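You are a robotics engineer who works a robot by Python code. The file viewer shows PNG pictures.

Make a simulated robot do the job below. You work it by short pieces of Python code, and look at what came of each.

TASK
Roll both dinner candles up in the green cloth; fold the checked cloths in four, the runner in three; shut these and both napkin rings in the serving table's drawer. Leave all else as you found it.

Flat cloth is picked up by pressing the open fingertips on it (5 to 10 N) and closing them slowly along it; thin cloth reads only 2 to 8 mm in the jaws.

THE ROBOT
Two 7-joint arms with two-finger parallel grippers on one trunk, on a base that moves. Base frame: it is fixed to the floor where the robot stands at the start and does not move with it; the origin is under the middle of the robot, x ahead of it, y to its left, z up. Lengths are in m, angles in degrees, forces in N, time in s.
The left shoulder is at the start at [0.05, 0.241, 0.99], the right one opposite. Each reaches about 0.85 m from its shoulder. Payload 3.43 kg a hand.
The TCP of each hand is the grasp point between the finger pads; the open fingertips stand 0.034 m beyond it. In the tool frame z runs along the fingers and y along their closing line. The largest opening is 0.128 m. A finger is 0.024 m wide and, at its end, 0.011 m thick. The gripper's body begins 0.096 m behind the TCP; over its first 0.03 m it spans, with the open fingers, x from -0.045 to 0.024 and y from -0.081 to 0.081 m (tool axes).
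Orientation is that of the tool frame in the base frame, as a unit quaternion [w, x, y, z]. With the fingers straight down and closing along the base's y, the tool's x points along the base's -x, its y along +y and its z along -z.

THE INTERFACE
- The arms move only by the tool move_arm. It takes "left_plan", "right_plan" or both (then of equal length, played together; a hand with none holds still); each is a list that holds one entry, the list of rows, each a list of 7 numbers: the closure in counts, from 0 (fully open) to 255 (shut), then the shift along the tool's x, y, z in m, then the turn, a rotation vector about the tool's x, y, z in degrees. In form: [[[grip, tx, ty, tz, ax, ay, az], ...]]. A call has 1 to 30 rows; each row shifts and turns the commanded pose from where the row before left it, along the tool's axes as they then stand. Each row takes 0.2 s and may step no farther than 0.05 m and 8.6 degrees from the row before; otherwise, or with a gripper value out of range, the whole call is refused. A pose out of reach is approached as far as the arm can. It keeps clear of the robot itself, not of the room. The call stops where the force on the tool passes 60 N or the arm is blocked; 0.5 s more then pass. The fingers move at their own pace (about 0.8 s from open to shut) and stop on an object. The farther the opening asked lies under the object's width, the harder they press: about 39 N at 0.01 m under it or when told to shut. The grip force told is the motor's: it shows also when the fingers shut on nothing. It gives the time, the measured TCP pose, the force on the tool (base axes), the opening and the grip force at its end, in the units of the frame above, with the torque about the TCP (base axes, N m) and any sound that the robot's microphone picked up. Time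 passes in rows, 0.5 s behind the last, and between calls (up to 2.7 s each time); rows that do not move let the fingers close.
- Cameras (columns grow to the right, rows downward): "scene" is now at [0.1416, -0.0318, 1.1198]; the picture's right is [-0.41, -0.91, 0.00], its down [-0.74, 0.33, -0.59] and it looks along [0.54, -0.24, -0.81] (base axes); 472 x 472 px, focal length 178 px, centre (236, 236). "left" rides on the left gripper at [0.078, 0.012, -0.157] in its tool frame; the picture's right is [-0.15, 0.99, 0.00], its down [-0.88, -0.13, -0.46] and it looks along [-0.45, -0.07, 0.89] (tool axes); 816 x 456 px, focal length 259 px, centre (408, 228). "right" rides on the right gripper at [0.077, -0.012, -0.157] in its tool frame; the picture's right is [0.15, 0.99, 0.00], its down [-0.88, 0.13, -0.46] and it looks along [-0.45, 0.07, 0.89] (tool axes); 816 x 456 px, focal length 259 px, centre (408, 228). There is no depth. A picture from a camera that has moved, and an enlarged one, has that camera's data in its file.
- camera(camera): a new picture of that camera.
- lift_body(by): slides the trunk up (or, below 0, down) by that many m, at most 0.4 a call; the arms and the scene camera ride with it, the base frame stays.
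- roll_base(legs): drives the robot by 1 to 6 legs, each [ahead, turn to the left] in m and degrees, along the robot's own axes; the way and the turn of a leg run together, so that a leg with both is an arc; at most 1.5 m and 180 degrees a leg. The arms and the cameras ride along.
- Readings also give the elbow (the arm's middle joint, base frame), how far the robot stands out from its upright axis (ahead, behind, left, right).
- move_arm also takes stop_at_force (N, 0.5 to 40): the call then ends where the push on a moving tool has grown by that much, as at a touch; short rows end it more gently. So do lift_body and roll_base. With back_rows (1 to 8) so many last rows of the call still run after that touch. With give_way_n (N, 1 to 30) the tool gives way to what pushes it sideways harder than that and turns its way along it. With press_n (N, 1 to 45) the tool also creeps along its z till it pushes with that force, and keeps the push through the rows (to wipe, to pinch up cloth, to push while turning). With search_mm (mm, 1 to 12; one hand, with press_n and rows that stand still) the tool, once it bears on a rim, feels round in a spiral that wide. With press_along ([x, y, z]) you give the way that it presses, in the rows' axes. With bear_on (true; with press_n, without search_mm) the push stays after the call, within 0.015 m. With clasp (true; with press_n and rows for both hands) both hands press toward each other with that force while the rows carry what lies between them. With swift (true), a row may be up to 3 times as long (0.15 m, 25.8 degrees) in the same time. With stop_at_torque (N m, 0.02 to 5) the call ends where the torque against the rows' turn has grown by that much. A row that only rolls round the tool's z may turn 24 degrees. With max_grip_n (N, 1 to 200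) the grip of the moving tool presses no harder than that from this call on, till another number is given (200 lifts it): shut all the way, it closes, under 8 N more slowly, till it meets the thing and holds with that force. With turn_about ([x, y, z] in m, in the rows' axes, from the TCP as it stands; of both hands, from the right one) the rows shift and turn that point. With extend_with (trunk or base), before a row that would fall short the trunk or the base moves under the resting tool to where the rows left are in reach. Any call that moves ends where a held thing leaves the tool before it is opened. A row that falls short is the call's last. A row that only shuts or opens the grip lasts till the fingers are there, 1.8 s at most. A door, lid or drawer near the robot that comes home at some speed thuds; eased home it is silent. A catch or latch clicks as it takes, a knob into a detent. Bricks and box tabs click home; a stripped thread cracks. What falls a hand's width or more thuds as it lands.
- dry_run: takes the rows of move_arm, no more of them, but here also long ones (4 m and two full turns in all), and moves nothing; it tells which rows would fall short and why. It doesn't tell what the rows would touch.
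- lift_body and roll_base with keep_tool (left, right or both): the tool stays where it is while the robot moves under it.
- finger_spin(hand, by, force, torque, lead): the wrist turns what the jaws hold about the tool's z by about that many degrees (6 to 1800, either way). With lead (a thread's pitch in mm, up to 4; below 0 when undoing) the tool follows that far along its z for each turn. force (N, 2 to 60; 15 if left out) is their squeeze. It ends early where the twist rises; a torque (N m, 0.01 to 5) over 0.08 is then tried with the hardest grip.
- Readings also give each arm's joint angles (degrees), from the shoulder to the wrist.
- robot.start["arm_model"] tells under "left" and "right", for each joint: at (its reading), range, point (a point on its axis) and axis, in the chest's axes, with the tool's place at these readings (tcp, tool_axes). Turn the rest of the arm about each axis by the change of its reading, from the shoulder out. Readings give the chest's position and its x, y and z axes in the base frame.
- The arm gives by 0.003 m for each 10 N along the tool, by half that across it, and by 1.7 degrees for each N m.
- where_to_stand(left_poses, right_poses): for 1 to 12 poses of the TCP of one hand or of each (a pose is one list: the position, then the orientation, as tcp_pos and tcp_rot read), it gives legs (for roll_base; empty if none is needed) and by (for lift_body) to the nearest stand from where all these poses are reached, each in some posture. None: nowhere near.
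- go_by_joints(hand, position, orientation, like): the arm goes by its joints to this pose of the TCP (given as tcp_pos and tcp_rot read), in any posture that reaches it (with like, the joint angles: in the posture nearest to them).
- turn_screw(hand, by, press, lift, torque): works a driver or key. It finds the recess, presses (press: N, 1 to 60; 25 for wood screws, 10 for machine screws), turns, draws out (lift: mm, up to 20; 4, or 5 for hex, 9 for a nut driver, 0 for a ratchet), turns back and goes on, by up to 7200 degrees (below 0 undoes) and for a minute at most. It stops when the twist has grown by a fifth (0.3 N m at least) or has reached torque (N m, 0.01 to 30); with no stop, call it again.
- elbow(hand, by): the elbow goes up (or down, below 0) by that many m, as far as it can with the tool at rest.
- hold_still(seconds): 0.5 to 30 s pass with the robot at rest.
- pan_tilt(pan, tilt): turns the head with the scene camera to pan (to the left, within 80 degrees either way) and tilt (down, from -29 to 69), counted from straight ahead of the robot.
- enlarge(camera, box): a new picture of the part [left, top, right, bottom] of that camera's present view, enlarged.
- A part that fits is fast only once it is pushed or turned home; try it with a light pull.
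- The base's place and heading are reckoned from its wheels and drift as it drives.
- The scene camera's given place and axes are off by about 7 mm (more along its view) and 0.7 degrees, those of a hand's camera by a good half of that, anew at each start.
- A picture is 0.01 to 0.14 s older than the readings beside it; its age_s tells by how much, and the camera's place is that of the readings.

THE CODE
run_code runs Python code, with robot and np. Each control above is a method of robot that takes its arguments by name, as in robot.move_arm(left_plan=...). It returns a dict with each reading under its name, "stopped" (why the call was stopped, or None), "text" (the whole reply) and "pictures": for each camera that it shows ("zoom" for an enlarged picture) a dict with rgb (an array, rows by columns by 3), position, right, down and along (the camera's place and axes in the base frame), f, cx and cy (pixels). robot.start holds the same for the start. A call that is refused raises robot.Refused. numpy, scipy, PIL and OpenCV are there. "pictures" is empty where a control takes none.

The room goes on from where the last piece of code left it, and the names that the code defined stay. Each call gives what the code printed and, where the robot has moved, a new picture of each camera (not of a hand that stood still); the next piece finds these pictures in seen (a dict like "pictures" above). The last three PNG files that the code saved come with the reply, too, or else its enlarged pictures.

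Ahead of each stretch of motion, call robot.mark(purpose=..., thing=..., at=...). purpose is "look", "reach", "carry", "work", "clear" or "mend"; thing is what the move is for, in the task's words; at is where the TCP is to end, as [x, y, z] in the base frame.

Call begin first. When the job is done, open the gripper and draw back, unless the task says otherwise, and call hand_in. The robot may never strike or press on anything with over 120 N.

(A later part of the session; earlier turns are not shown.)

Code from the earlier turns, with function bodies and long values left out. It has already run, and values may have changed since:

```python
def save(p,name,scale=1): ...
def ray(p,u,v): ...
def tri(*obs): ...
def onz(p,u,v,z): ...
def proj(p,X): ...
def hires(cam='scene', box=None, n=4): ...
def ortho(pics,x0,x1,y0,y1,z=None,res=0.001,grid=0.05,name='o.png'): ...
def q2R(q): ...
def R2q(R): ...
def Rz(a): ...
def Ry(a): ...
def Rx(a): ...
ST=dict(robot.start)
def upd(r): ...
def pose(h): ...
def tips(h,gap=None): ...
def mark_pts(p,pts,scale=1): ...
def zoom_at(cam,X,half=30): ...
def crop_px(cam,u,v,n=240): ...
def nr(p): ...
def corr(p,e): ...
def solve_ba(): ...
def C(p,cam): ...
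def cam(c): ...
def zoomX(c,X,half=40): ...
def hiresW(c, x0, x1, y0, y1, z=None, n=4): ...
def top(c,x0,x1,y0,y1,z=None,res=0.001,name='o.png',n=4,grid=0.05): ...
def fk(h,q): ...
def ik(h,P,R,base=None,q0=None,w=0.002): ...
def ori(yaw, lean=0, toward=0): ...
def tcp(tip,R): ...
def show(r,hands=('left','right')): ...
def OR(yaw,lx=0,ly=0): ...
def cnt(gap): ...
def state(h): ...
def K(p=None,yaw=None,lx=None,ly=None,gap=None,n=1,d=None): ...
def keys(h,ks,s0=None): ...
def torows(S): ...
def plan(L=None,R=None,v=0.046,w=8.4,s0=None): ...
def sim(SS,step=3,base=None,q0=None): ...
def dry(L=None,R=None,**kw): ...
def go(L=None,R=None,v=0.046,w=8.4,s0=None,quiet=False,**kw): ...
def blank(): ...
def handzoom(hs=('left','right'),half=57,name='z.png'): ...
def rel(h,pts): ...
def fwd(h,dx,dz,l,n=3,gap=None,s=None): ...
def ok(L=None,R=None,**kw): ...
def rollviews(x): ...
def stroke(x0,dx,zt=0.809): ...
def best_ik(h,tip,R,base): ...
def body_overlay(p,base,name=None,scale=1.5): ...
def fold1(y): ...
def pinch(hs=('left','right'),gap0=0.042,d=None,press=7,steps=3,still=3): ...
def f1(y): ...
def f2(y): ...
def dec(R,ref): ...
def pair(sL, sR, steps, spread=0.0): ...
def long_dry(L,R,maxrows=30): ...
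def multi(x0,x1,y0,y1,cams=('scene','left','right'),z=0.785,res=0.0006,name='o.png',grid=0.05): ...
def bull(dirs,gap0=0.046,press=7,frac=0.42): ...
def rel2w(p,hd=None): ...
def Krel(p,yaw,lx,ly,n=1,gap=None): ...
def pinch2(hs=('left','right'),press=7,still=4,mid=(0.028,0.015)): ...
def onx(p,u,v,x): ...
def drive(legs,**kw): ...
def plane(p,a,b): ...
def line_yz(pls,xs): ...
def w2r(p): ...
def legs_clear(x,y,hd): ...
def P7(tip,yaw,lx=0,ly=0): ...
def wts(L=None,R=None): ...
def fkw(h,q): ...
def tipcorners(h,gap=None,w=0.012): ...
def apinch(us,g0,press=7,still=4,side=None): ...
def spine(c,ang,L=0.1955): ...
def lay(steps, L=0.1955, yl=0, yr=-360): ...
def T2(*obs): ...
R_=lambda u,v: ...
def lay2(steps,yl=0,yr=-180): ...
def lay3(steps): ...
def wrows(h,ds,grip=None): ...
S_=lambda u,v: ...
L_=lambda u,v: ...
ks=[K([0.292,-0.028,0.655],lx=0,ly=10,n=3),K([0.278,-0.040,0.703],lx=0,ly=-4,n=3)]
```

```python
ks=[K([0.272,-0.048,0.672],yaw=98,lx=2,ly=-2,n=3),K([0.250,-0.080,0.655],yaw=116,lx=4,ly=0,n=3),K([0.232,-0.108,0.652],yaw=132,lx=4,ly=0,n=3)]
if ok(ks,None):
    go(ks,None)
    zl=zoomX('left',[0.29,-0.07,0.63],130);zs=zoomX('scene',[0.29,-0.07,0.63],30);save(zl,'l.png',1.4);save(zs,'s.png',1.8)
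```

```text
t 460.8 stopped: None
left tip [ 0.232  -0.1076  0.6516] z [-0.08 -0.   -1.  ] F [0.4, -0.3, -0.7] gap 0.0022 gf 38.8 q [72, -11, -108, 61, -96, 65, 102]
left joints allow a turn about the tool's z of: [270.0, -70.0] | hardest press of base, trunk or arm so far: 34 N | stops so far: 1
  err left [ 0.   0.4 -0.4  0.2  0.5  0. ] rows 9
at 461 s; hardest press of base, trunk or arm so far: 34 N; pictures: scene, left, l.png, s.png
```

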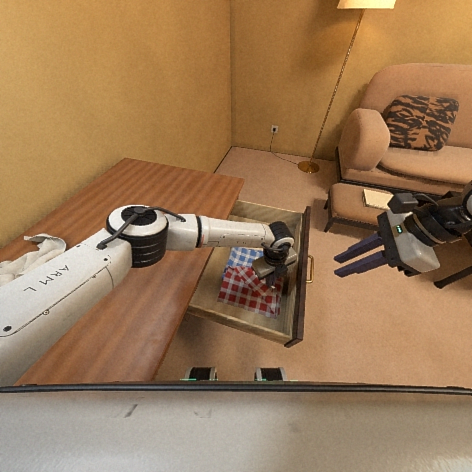

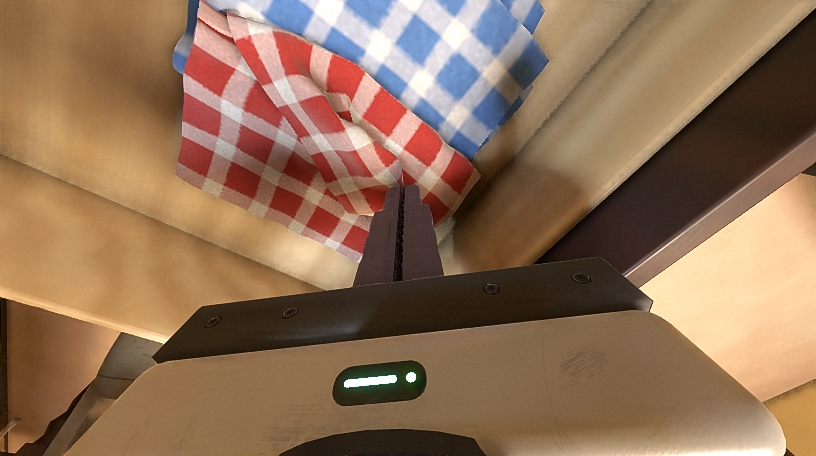

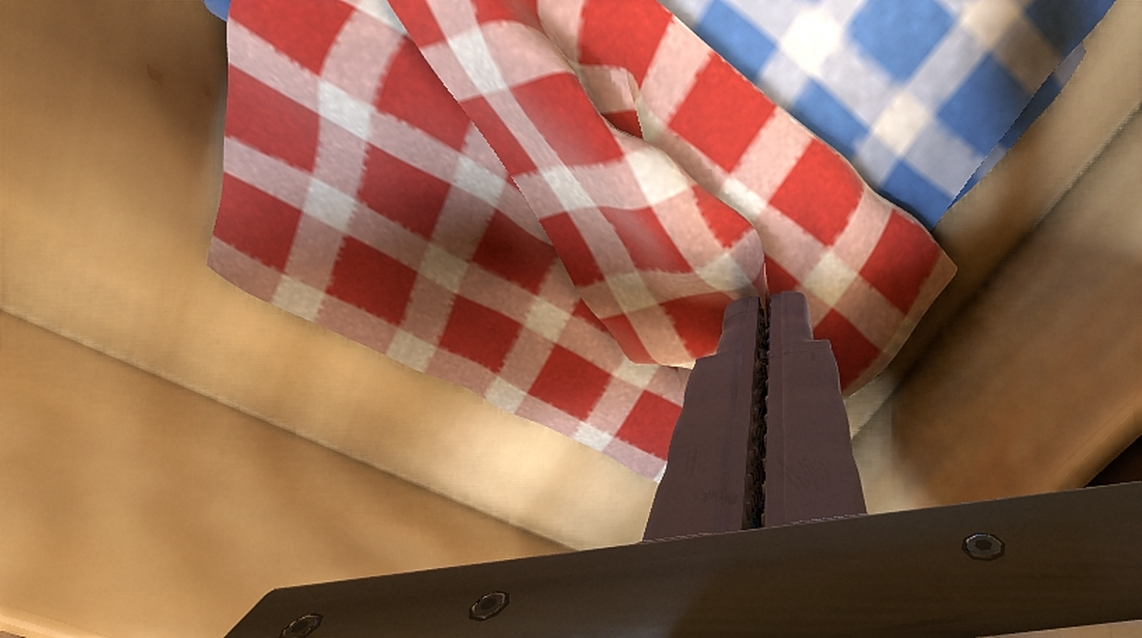

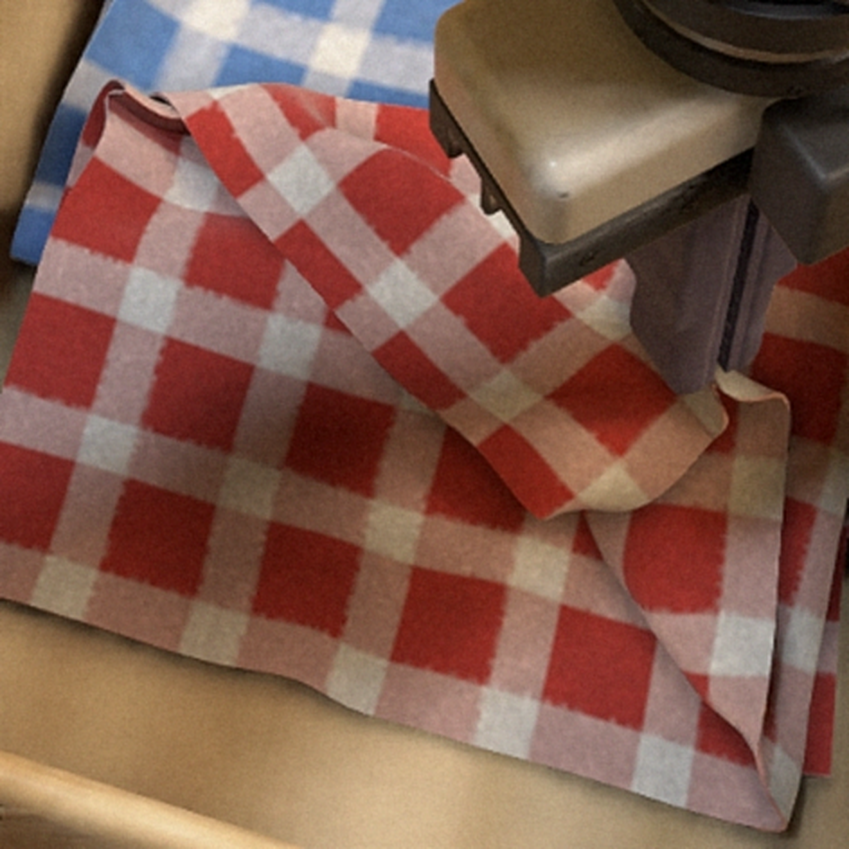

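```python
u=np.array([0.743,0.669,0])
ks=[K(d=-u*0.003+[0,0,-0.003],gap=0.014,n=1),K(d=-u*0.007,gap=0.022,n=1),K(n=1),K(d=[0,0,0.045],n=3),K([0.268,-0.075,0.70],yaw=128,lx=0,ly=0,n=3)]
if ok(ks,None):
    go(ks,None)
    zl=zoomX('left',[0.27,-0.075,0.63],90);zs=zoomX('scene',[0.27,-0.07,0.63],22);zr=zoomX('right',[0.27,-0.07,0.63],50);save(zl,'l.png',1.4);save(zs,'s.png',1.8);save(zr,'r.png',1.4)
```

```text
t 463.0 stopped: None
left tip [ 0.269  -0.0753  0.7004] z [ 0. -0. -1.] F [-0.1, -0.6, -1.0] gap 0.0222 gf 0.0 q [80, -4, -108, 80, -97, 71, 109]
left joints allow a turn about the tool's z of: [280.0, -60.0] | hardest press of base, trunk or arm so far: 34 N | stops so far: 1
  err left [ 1.  -0.3  0.4 -0.2 -0.   0.3] rows 9
at 463 s; hardest press of base, trunk or arm so far: 34 N; pictures: scene, left, l.png, s.png, r.png
```

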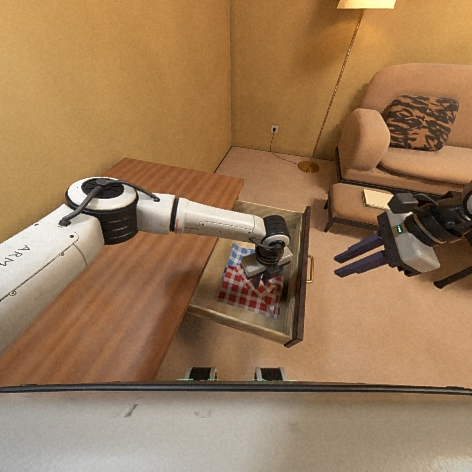

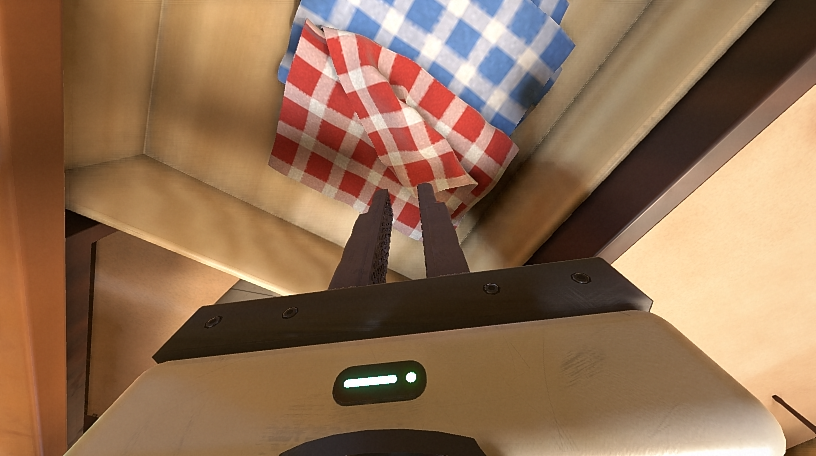

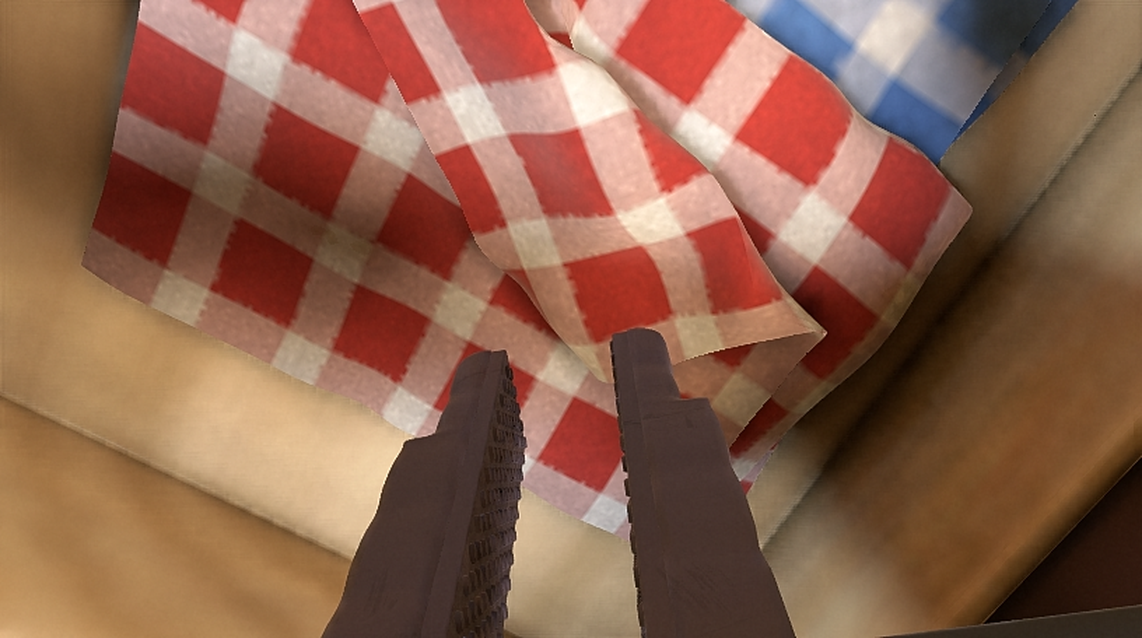

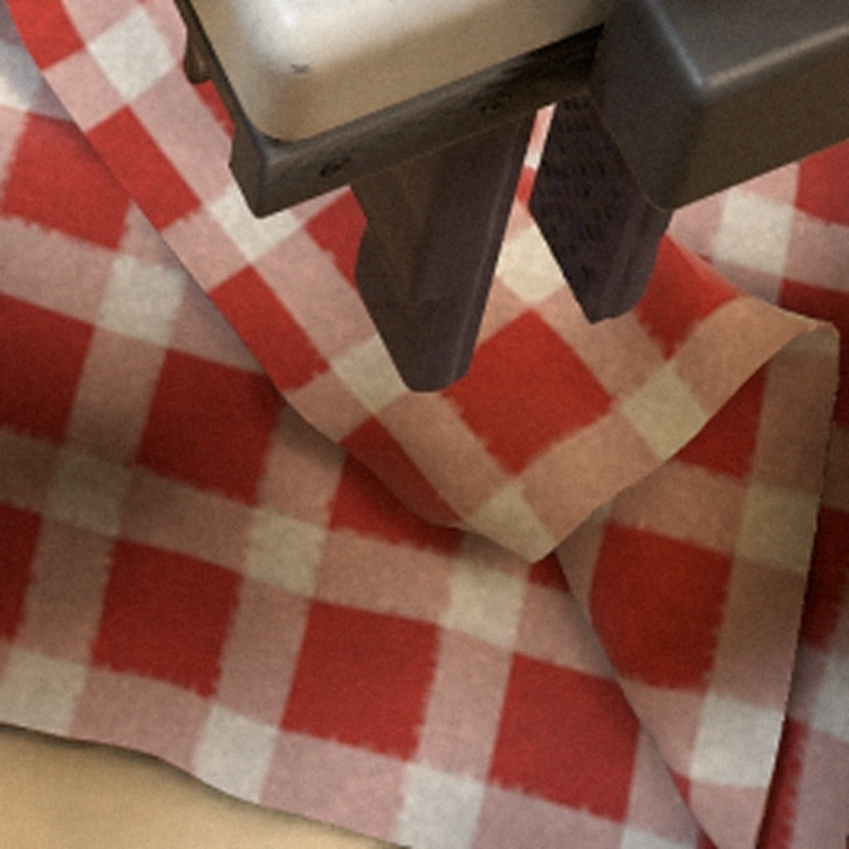

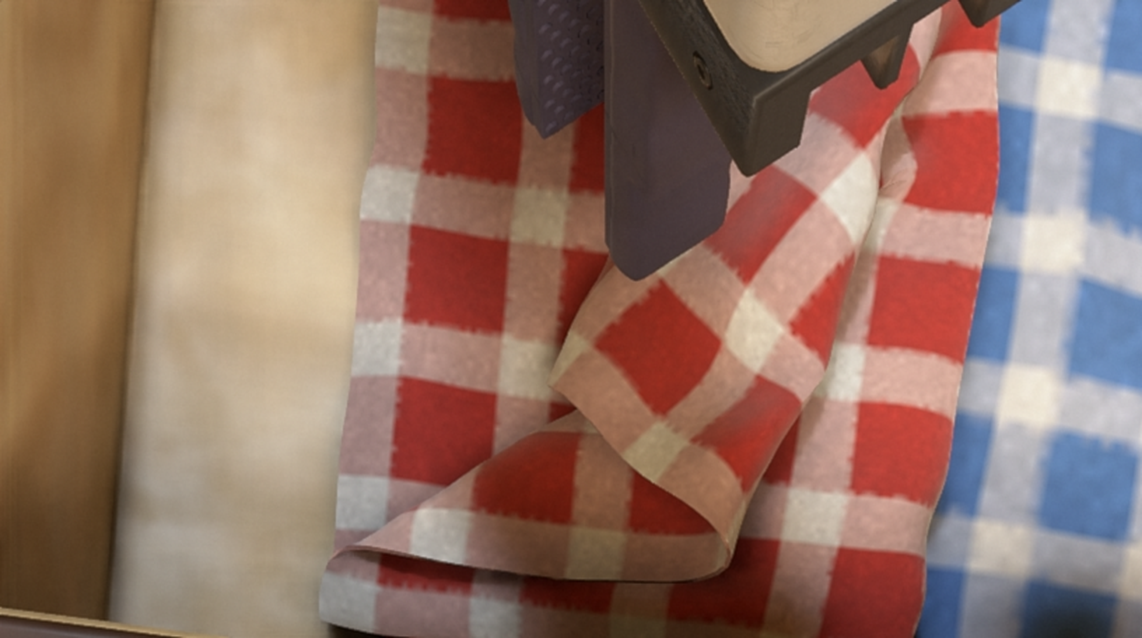

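```python
S_=lambda u,v:(zs,u/1.8,v/1.8);L_=lambda u,v:(zl,u/1.4,v/1.4);R_=lambda u,v:(zr,u/1.4,v/1.4)
print('white corner outer',T2(S_(537,563),R_(551,385)))
print('red cell near corner',T2(S_(513,476),R_(592,345),L_(596,345)))
print('red cell c2',T2(S_(613,404),R_(657,413)),'c3',T2(S_(531,308),R_(720,338),L_(643,246)),'c4',T2(R_(662,280),L_(563,264)))
print('edge stripe2',T2(S_(663,461),R_(649,481),L_(681,360)),T2(S_(708,424),R_(690,505)))
print('side kink',T2(S_(283,395),L_(477,243)),T2(S_(338,443),L_(508,271)))
print('S stripe cross',T2(S_(487,595),R_(530,370)),T2(S_(283,555),R_(537,215),L_(460,312)))
print('fold far',T2(S_(836,328),R_(727,568),L_(826,335)))
```

```text
white corner outer ([0.2483, -0.0589, 0.625], 0.0007)
red cell near corner ([0.2558, -0.069, 0.6354], 0.0015)
red cell c2 ([0.2402, -0.0866, 0.6384], 0.0013) c3 ([0.259, -0.1005, 0.6392], 0.0014) c4 ([0.275, -0.0835, 0.6276], 0.0005)
edge stripe2 ([0.2288, -0.0811, 0.6311], 0.0057) ([0.2225, -0.0957, 0.623], 0.0008)
side kink ([0.3004, -0.0767, 0.629], 0.0008) ([0.2886, -0.0725, 0.6236], 0.0006)
S stripe cross ([0.2552, -0.0532, 0.6162], 0.0015) ([0.2942, -0.0514, 0.6133], 0.0014)
fold far ([0.2034, -0.1067, 0.6487], 0.002)
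at 463 s; hardest press of base, trunk or arm so far: 34 N; pictures: none, as the robot has not moved
```

```python
import inspect
print(state('left'),state('right'))
```

```text
[ 2.69001224e-01 -7.52520466e-02  7.00400340e-01  1.27792350e+02
 -2.06263637e-03  2.56225274e-01  2.11000000e+02] [ 9.06529665e-02 -9.95272110e-02  8.61102984e-01 -1.82683426e+02
 -2.16667691e+01  3.92172522e-01  1.95000000e+02]
at 463 s; hardest press of base, trunk or arm so far: 34 N; pictures: none, as the robot has not moved
```

```python
multi(0.14,0.46,-0.30,0.08,cams=('scene','right'),z=0.62,res=0.0005)
pl=cam('left');save(pl,'l.png',1.5)
pr=cam('right');save(pr,'r.png',1.5)
```

```text
at 463 s; hardest press of base, trunk or arm so far: 34 N; pictures: o.png, l.png, r.png
```

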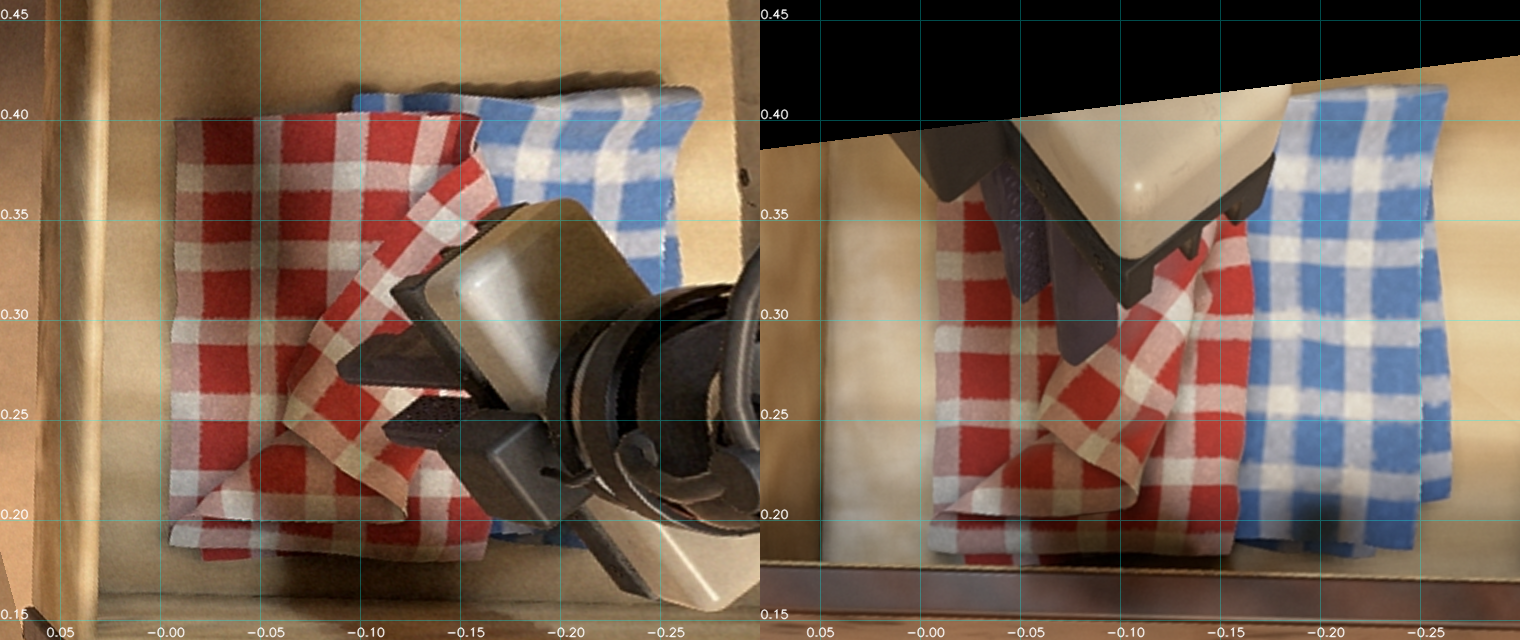

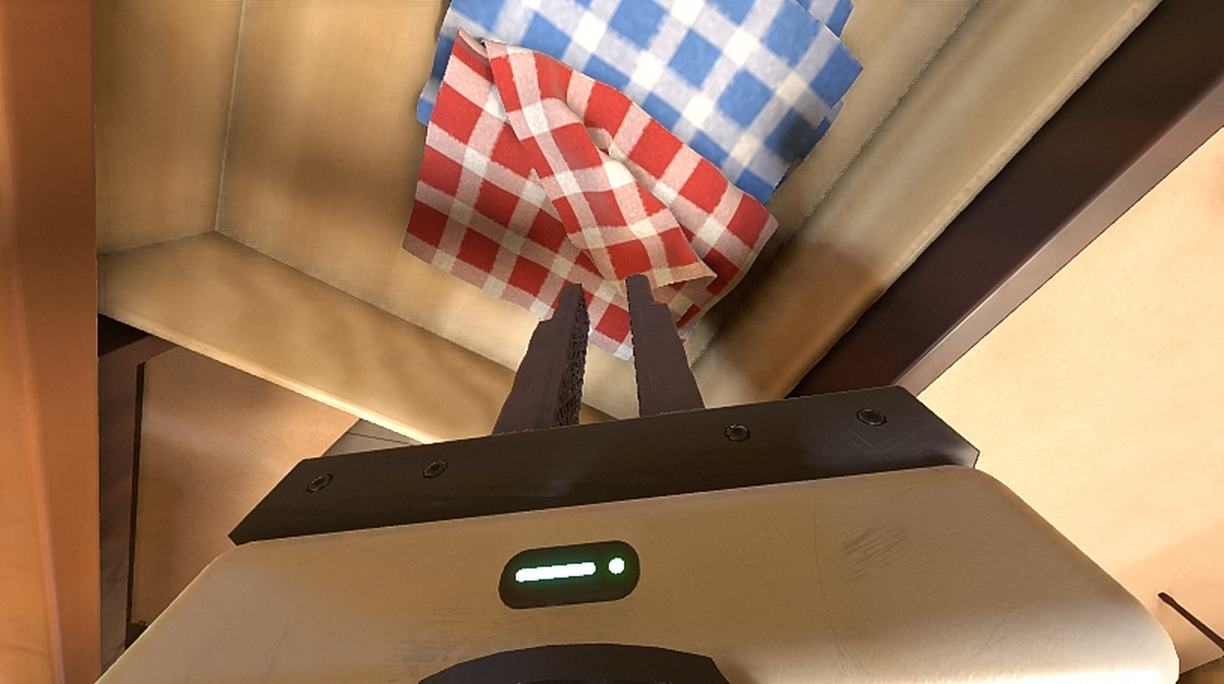

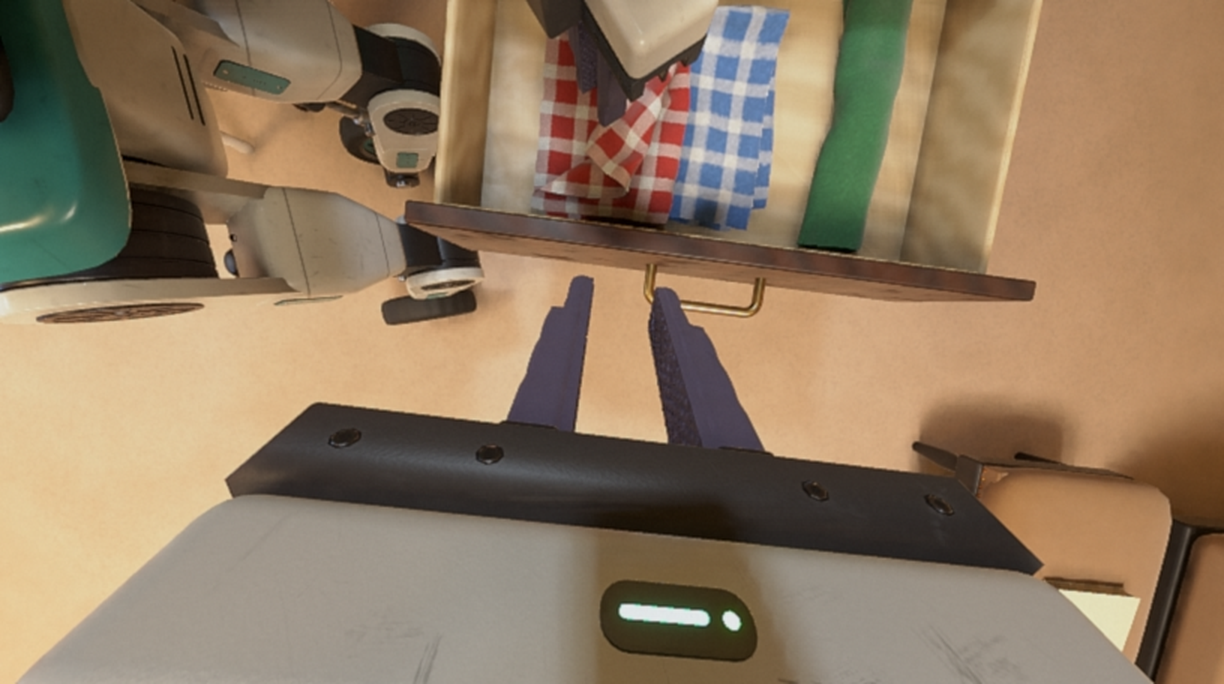

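```python
X=(0.26,-0.08,0.63)
zs=zoomX('scene',X,32);zl=zoomX('left',X,75);zr=zoomX('right',X,55)
save(zs,'zs.png',2);save(zl,'zl.png',2);save(zr,'zr.png',2)
for z in (zs,zl,zr): print(np.asarray(z['rgb']).shape, np.round(z['position'],3))
```

```text
(472, 472, 3) [0.281 0.179 1.264]
(456, 816, 3) [ 0.303 -0.14   0.894]
(456, 816, 3) [ 0.09  -0.085  1.062]
at 463 s; hardest press of base, trunk or arm so far: 34 N; pictures: zs.png, zl.png, zr.png
```

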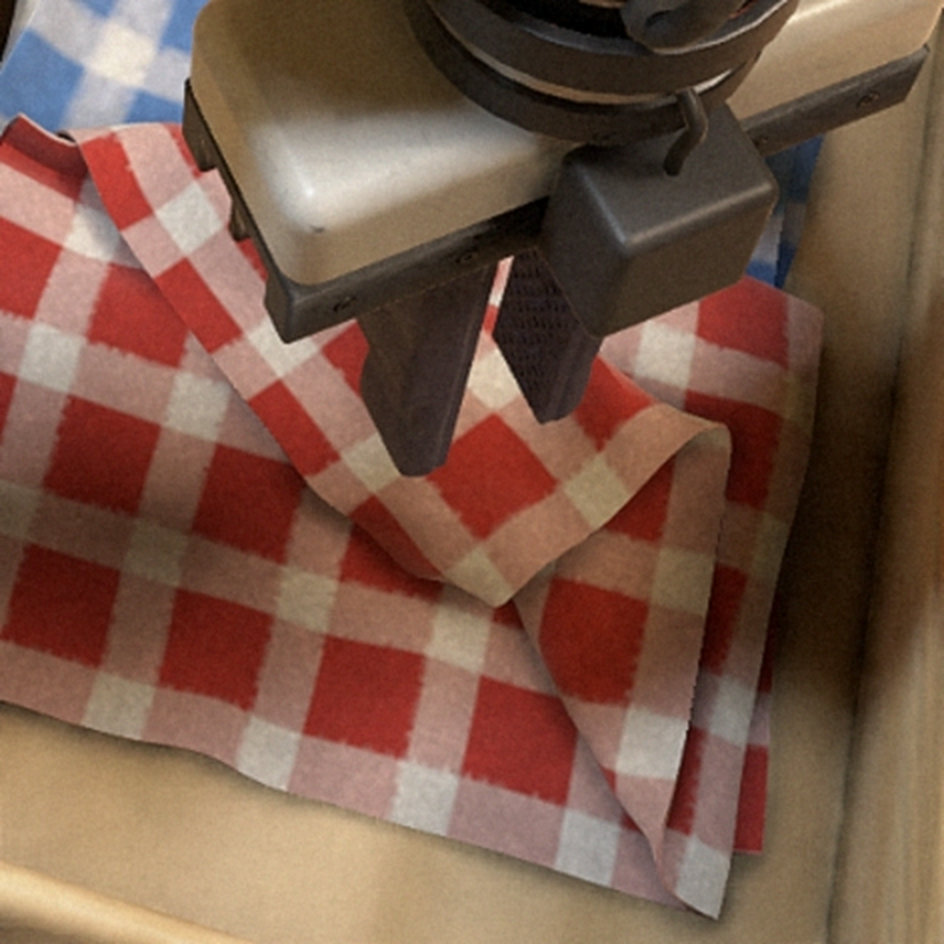

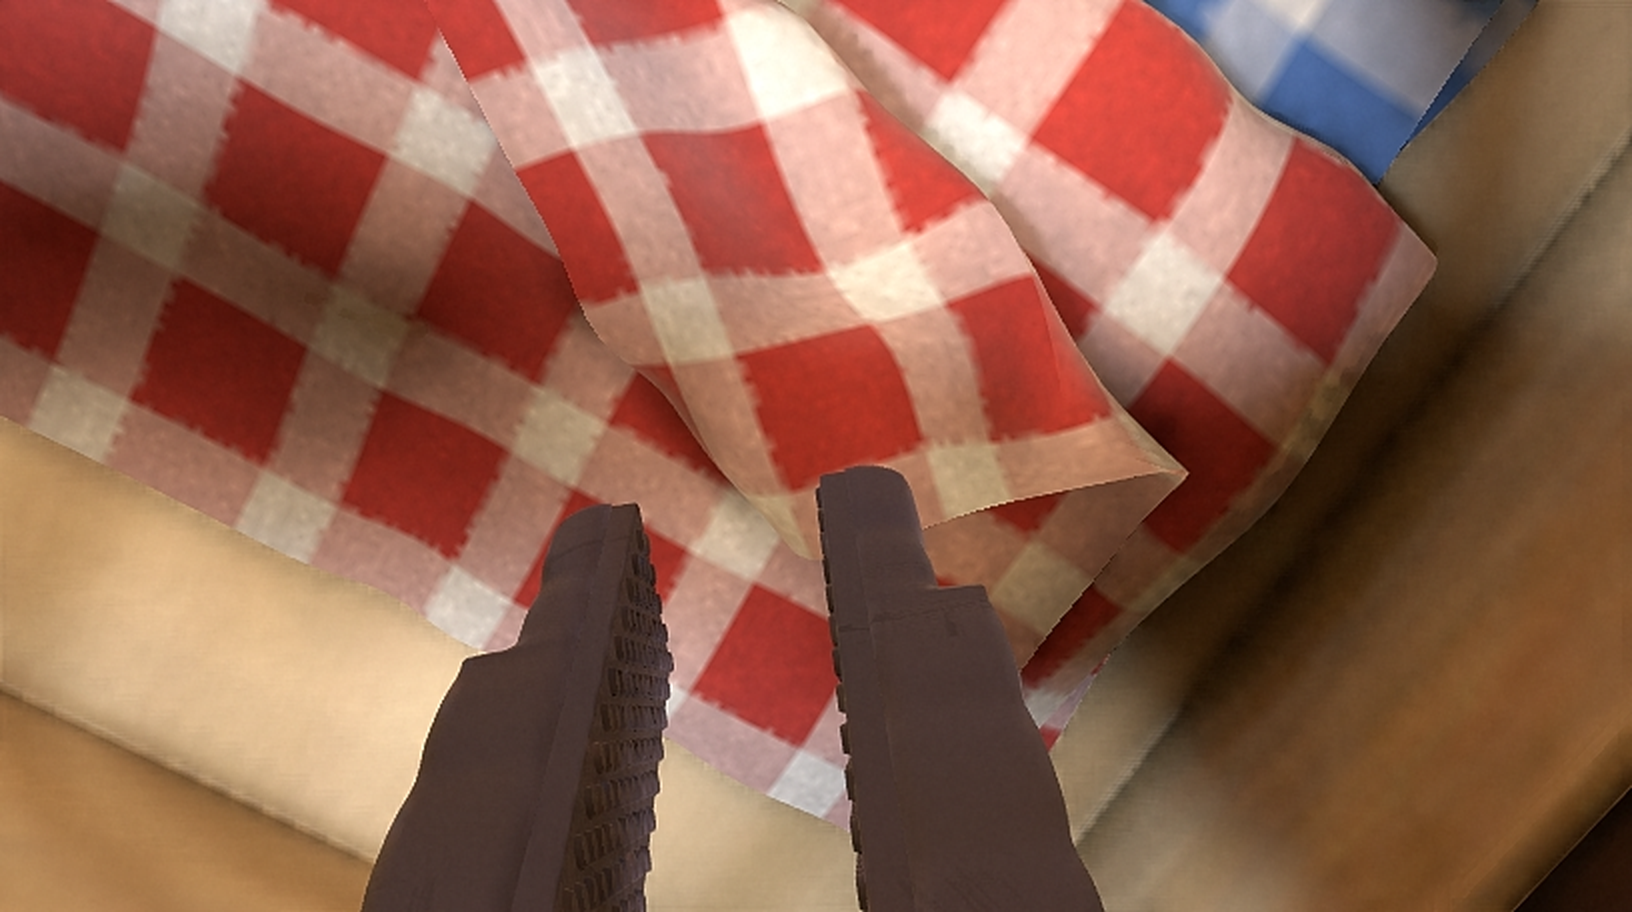

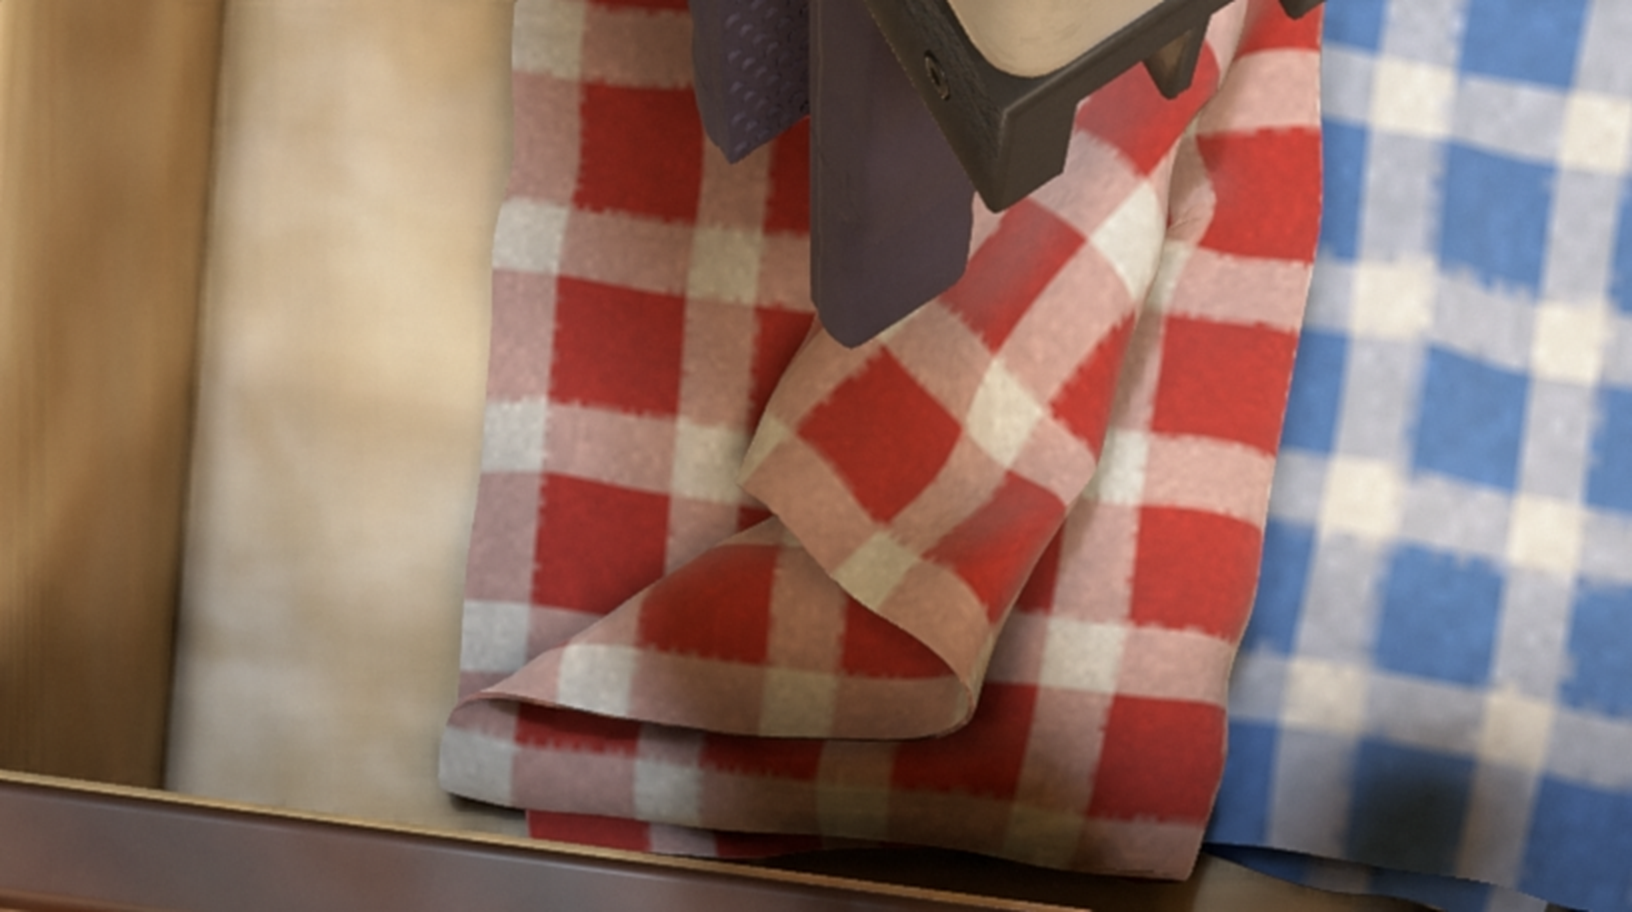

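```python
S_=lambda u,v:(zs,u/2,v/2);L_=lambda u,v:(zl,u/2,v/2);R_=lambda u,v:(zr,u/2,v/2)
print('A',T2(S_(478,575),R_(768,445)))
print('Atip',T2(S_(500,605),R_(741,484),L_(808,559)))
print('Ared',T2(S_(490,545),R_(797,432),L_(783,492)))
print('B',T2(S_(597,490),R_(877,572),L_(965,477)))
print('C',T2(S_(372,460),L_(688,318)))
print('D',T2(S_(495,375),R_(1000,415),L_(888,280)))
print('redB',T2(S_(562,483),R_(882,523),L_(922,443)))
print('redD',T2(S_(497,416),R_(962,428),L_(876,324)))
print('redC',T2(S_(428,478),R_(885,347),L_(735,357)))
print('cross',T2(S_(515,600),R_(780,517)))
print('rim',[onz(*S_(u,v),0.616).round(4) for u,v in((440,580),(410,570),(352,520),(305,482))])
print('under crease', [onz(*S_(u,v),0.622).round(4) for u,v in((515,600),(560,690),(650,850))])
print('S pts',T2(S_(462,635),R_(712,462),L_(745,525)),T2(S_(305,595),R_(725,255),L_(557,437)))
```

```text
A ([0.2547, -0.0639, 0.6286], 0.0008)
Atip ([0.2473, -0.0585, 0.6287], 0.0015)
Ared ([0.2554, -0.069, 0.635], 0.0023)
B ([0.2314, -0.0872, 0.6385], 0.0018)
C ([0.2857, -0.0853, 0.6304], 0.0004)
D ([0.2606, -0.1082, 0.6422], 0.002)
redB ([0.2403, -0.0876, 0.6368], 0.0016)
redD ([0.2583, -0.1007, 0.6378], 0.0009)
redC ([0.2735, -0.0839, 0.6309], 0.0019)
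cross ([0.2451, -0.066, 0.616], 0.0005)
rim [array([ 0.2635, -0.0656,  0.616 ]), array([ 0.2712, -0.066 ,  0.616 ]), array([ 0.2878, -0.0746,  0.616 ]), array([ 0.3014, -0.081 ,  0.616 ])]
under crease [array([ 0.2451, -0.0633,  0.622 ]), array([ 0.2309, -0.0449,  0.622 ]), array([ 0.2049, -0.0145,  0.622 ])]
S pts ([0.256, -0.0532, 0.614], 0.0015) ([0.2945, -0.0521, 0.6157], 0.0013)
at 463 s; hardest press of base, trunk or arm so far: 34 N; pictures: none, as the robot has not moved
```

```python
e1=np.array([0.823,-0.568,0]);e2=np.array([-0.568,-0.823,0]);At=np.array([0.2473,-0.0585,0])
c=At+0.016*e1-0.001*e2
L=[K(c+[0,0,0.650],yaw=145,lx=1.7,ly=2.5,gap=0.028,n=4),K(c+[0,0,0.622],n=5)]
if ok(L):
    robot.mark(purpose='mend',thing="red checked cloth's top corner",at=[float(c[0]),float(c[1]),0.656])
    go(L)
    X=(0.26,-0.075,0.625)
    zs=zoomX('scene',X,24);zl=zoomX('left',X,70);zr=zoomX('right',X,45)
    save(zs,'zs.png',1.8);save(zl,'zl.png',1.4);save(zr,'zr.png',1.4)
S_=lambda u,v:(zs,u/1.8,v/1.8);L_=lambda u,v:(zl,u/1.4,v/1.4);R_=lambda u,v:(zr,u/1.4,v/1.4)
```

```text
t 465.1 stopped: None
left tip [ 0.2603 -0.0665  0.6216] z [-0.03 -0.04 -1.  ] F [0.1, 0.2, 0.8] gap 0.0292 gf 0.0 q [71, -5, -113, 74, -105, 63, 127]
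left joints allow a turn about the tool's z of: [300.0, -70.0] | hardest press of base, trunk or arm so far: 34 N | stops so far: 1
  err left [-0.7  0.3 -0.4  0.1 -0.2 -0.3] rows 9
at 465 s; hardest press of base, trunk or arm so far: 34 N; pictures: scene, left, zs.png, zl.png, zr.png
```

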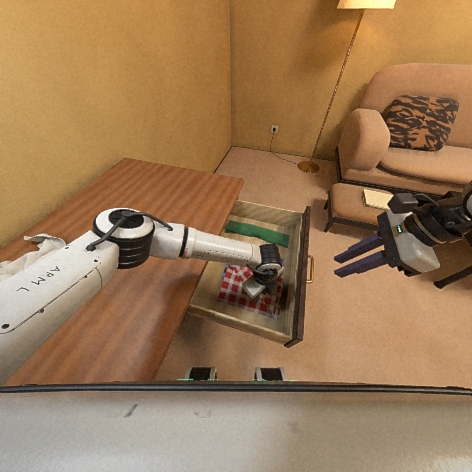

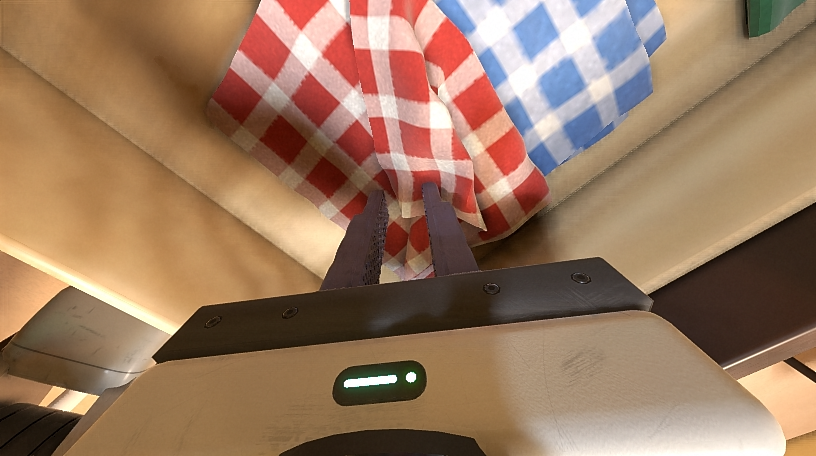

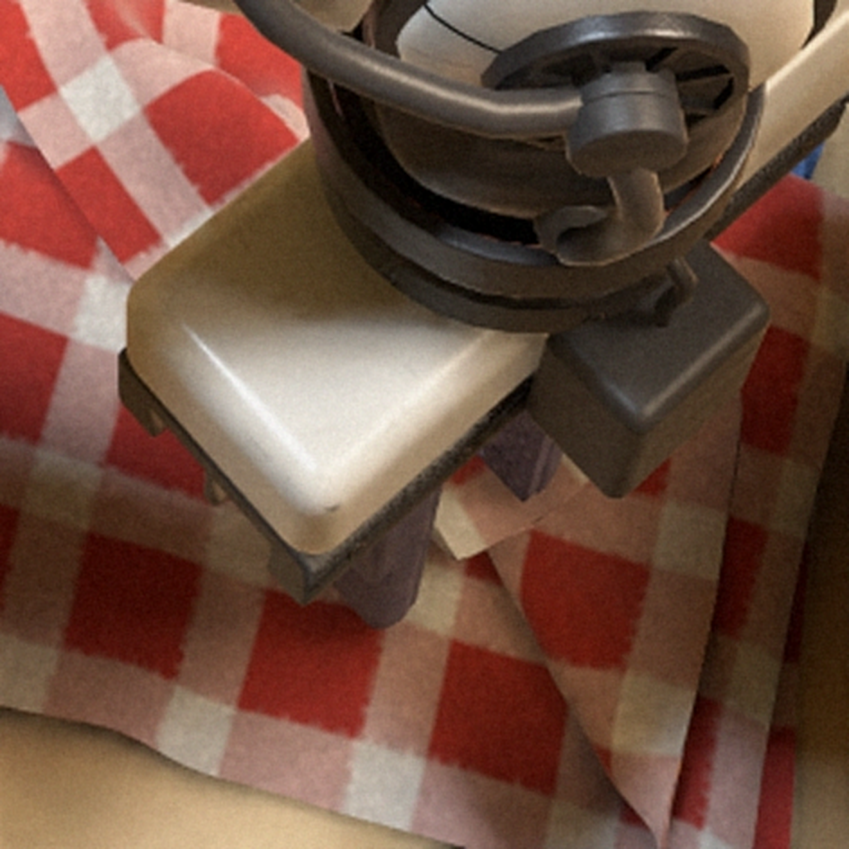

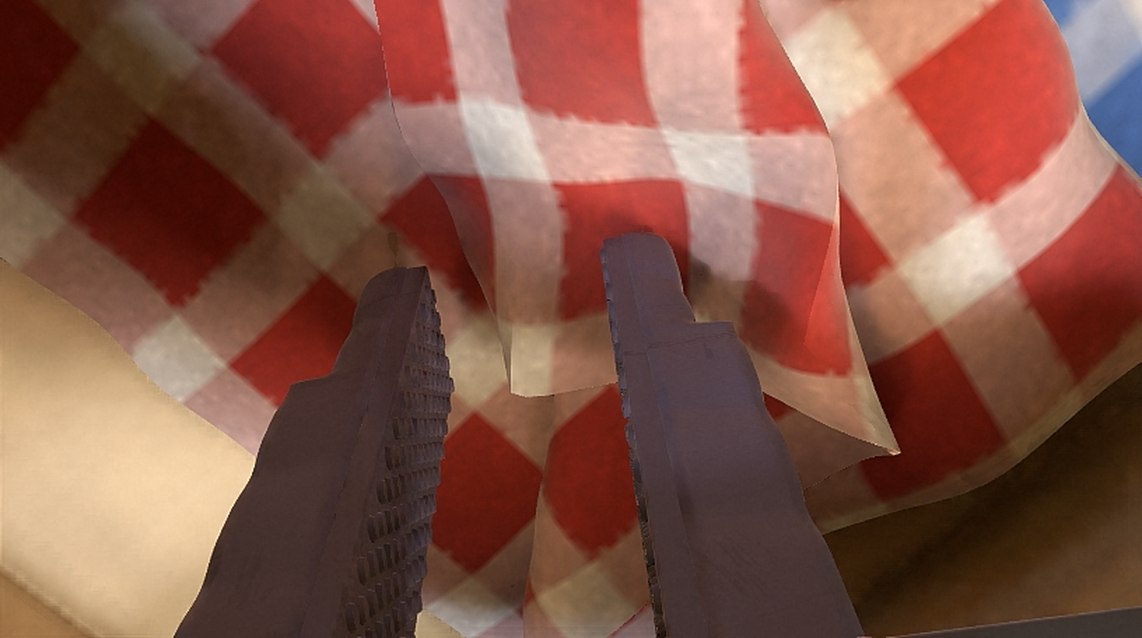

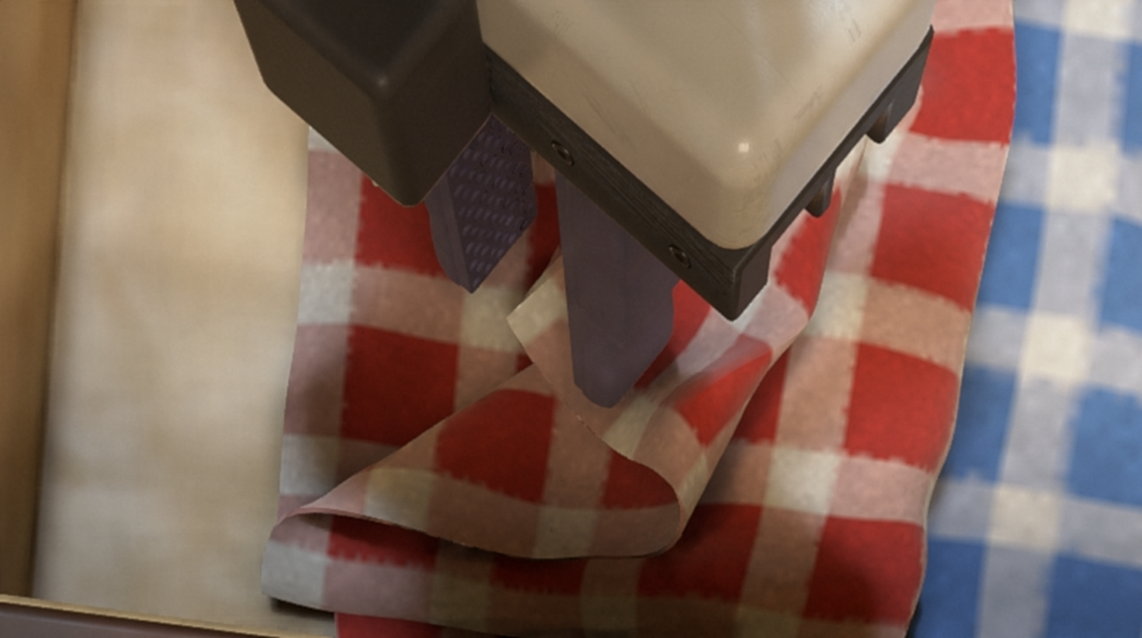

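```python
def ef(p): 
    p=np.array(p);return np.round([(p-At)@e1,(p-At)@e2,p[2]],4)
for nm,o in (('tip',(S_(458,561),L_(512,393),R_(507,320))),('cross',(S_(489,549),L_(556,394),R_(532,364))),('Ain',(L_(553,393),R_(525,343))),('fold',(L_(525,600),R_(420,436)))):
    x,r=T2(*o);print(nm,x,r,ef(x))
print([ef(p) for p in tipcorners('left')])
print(ST['left_force'])
```

```text
tip [0.2513, -0.055, 0.6262] 0.0012 [ 0.0013 -0.0052  0.6262]
cross [0.2446, -0.0604, 0.6224] 0.0019 [-0.0011  0.0031  0.6224]
Ain [0.2462, -0.0591, 0.6246] 0.0003 [-6.000e-04  1.100e-03  6.246e-01]
fold [0.2221, -0.034, 0.635] 0.0042 [-0.0347 -0.0058  0.635 ]
[array([ 0.0273, -0.0153,  0.621 ]), array([ 0.0033, -0.0155,  0.621 ]), array([ 0.0274, -0.0263,  0.6205]), array([ 0.0034, -0.0264,  0.6205]), array([0.0272, 0.0138, 0.6223]), array([0.0032, 0.0137, 0.6223]), array([0.0271, 0.0248, 0.6228]), array([0.0031, 0.0247, 0.6228])]
[0.1, 0.2, 0.8]
at 465 s; hardest press of base, trunk or arm so far: 34 N; pictures: none, as the robot has not moved
```

```python
L=[K(d=np.array([0,0,-0.0032]),lx=2.8,ly=4.1,n=2),K(n=1),K(d=0.0025*e2,gap=0.024,n=2),K(d=0.0028*e2,gap=0.0185,n=2),K(d=0.0027*e2,gap=0.0135,n=2),K(n=1)]
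go(L)
X=(0.255,-0.07,0.625)
zs=zoomX('scene',X,24);zl=zoomX('left',X,70);zr=zoomX('right',X,45)
save(zs,'zs.png',1.8);save(zl,'zl.png',1.4);save(zr,'zr.png',1.4)
print([ef(p) for p in tipcorners('left')])
```

```text
t 467.5 stopped: None
left tip [ 0.2562 -0.0731  0.6188] z [-0.05 -0.07 -1.  ] F [1.3, -0.1, 0.3] gap 0.0122 gf 0.1 q [71, -5, -113, 74, -108, 61, 128]
left joints allow a turn about the tool's z of: [300.0, -70.0] | hardest press of base, trunk or arm so far: 34 N | stops so far: 1
  err left [ 0.5 -0.   0.4 -0.  -0.2  0.1] rows 10
[array([0.0277, 0.0009, 0.6184]), array([0.0037, 0.0008, 0.6182]), array([ 0.0277, -0.01  ,  0.6174]), array([ 0.0037, -0.0102,  0.6173]), array([0.0276, 0.0131, 0.6194]), array([0.0036, 0.0129, 0.6193]), array([0.0275, 0.024 , 0.6204]), array([0.0035, 0.0239, 0.6203])]
at 468 s; hardest press of base, trunk or arm so far: 34 N; pictures: scene, left, zs.png, zl.png, zr.png
```

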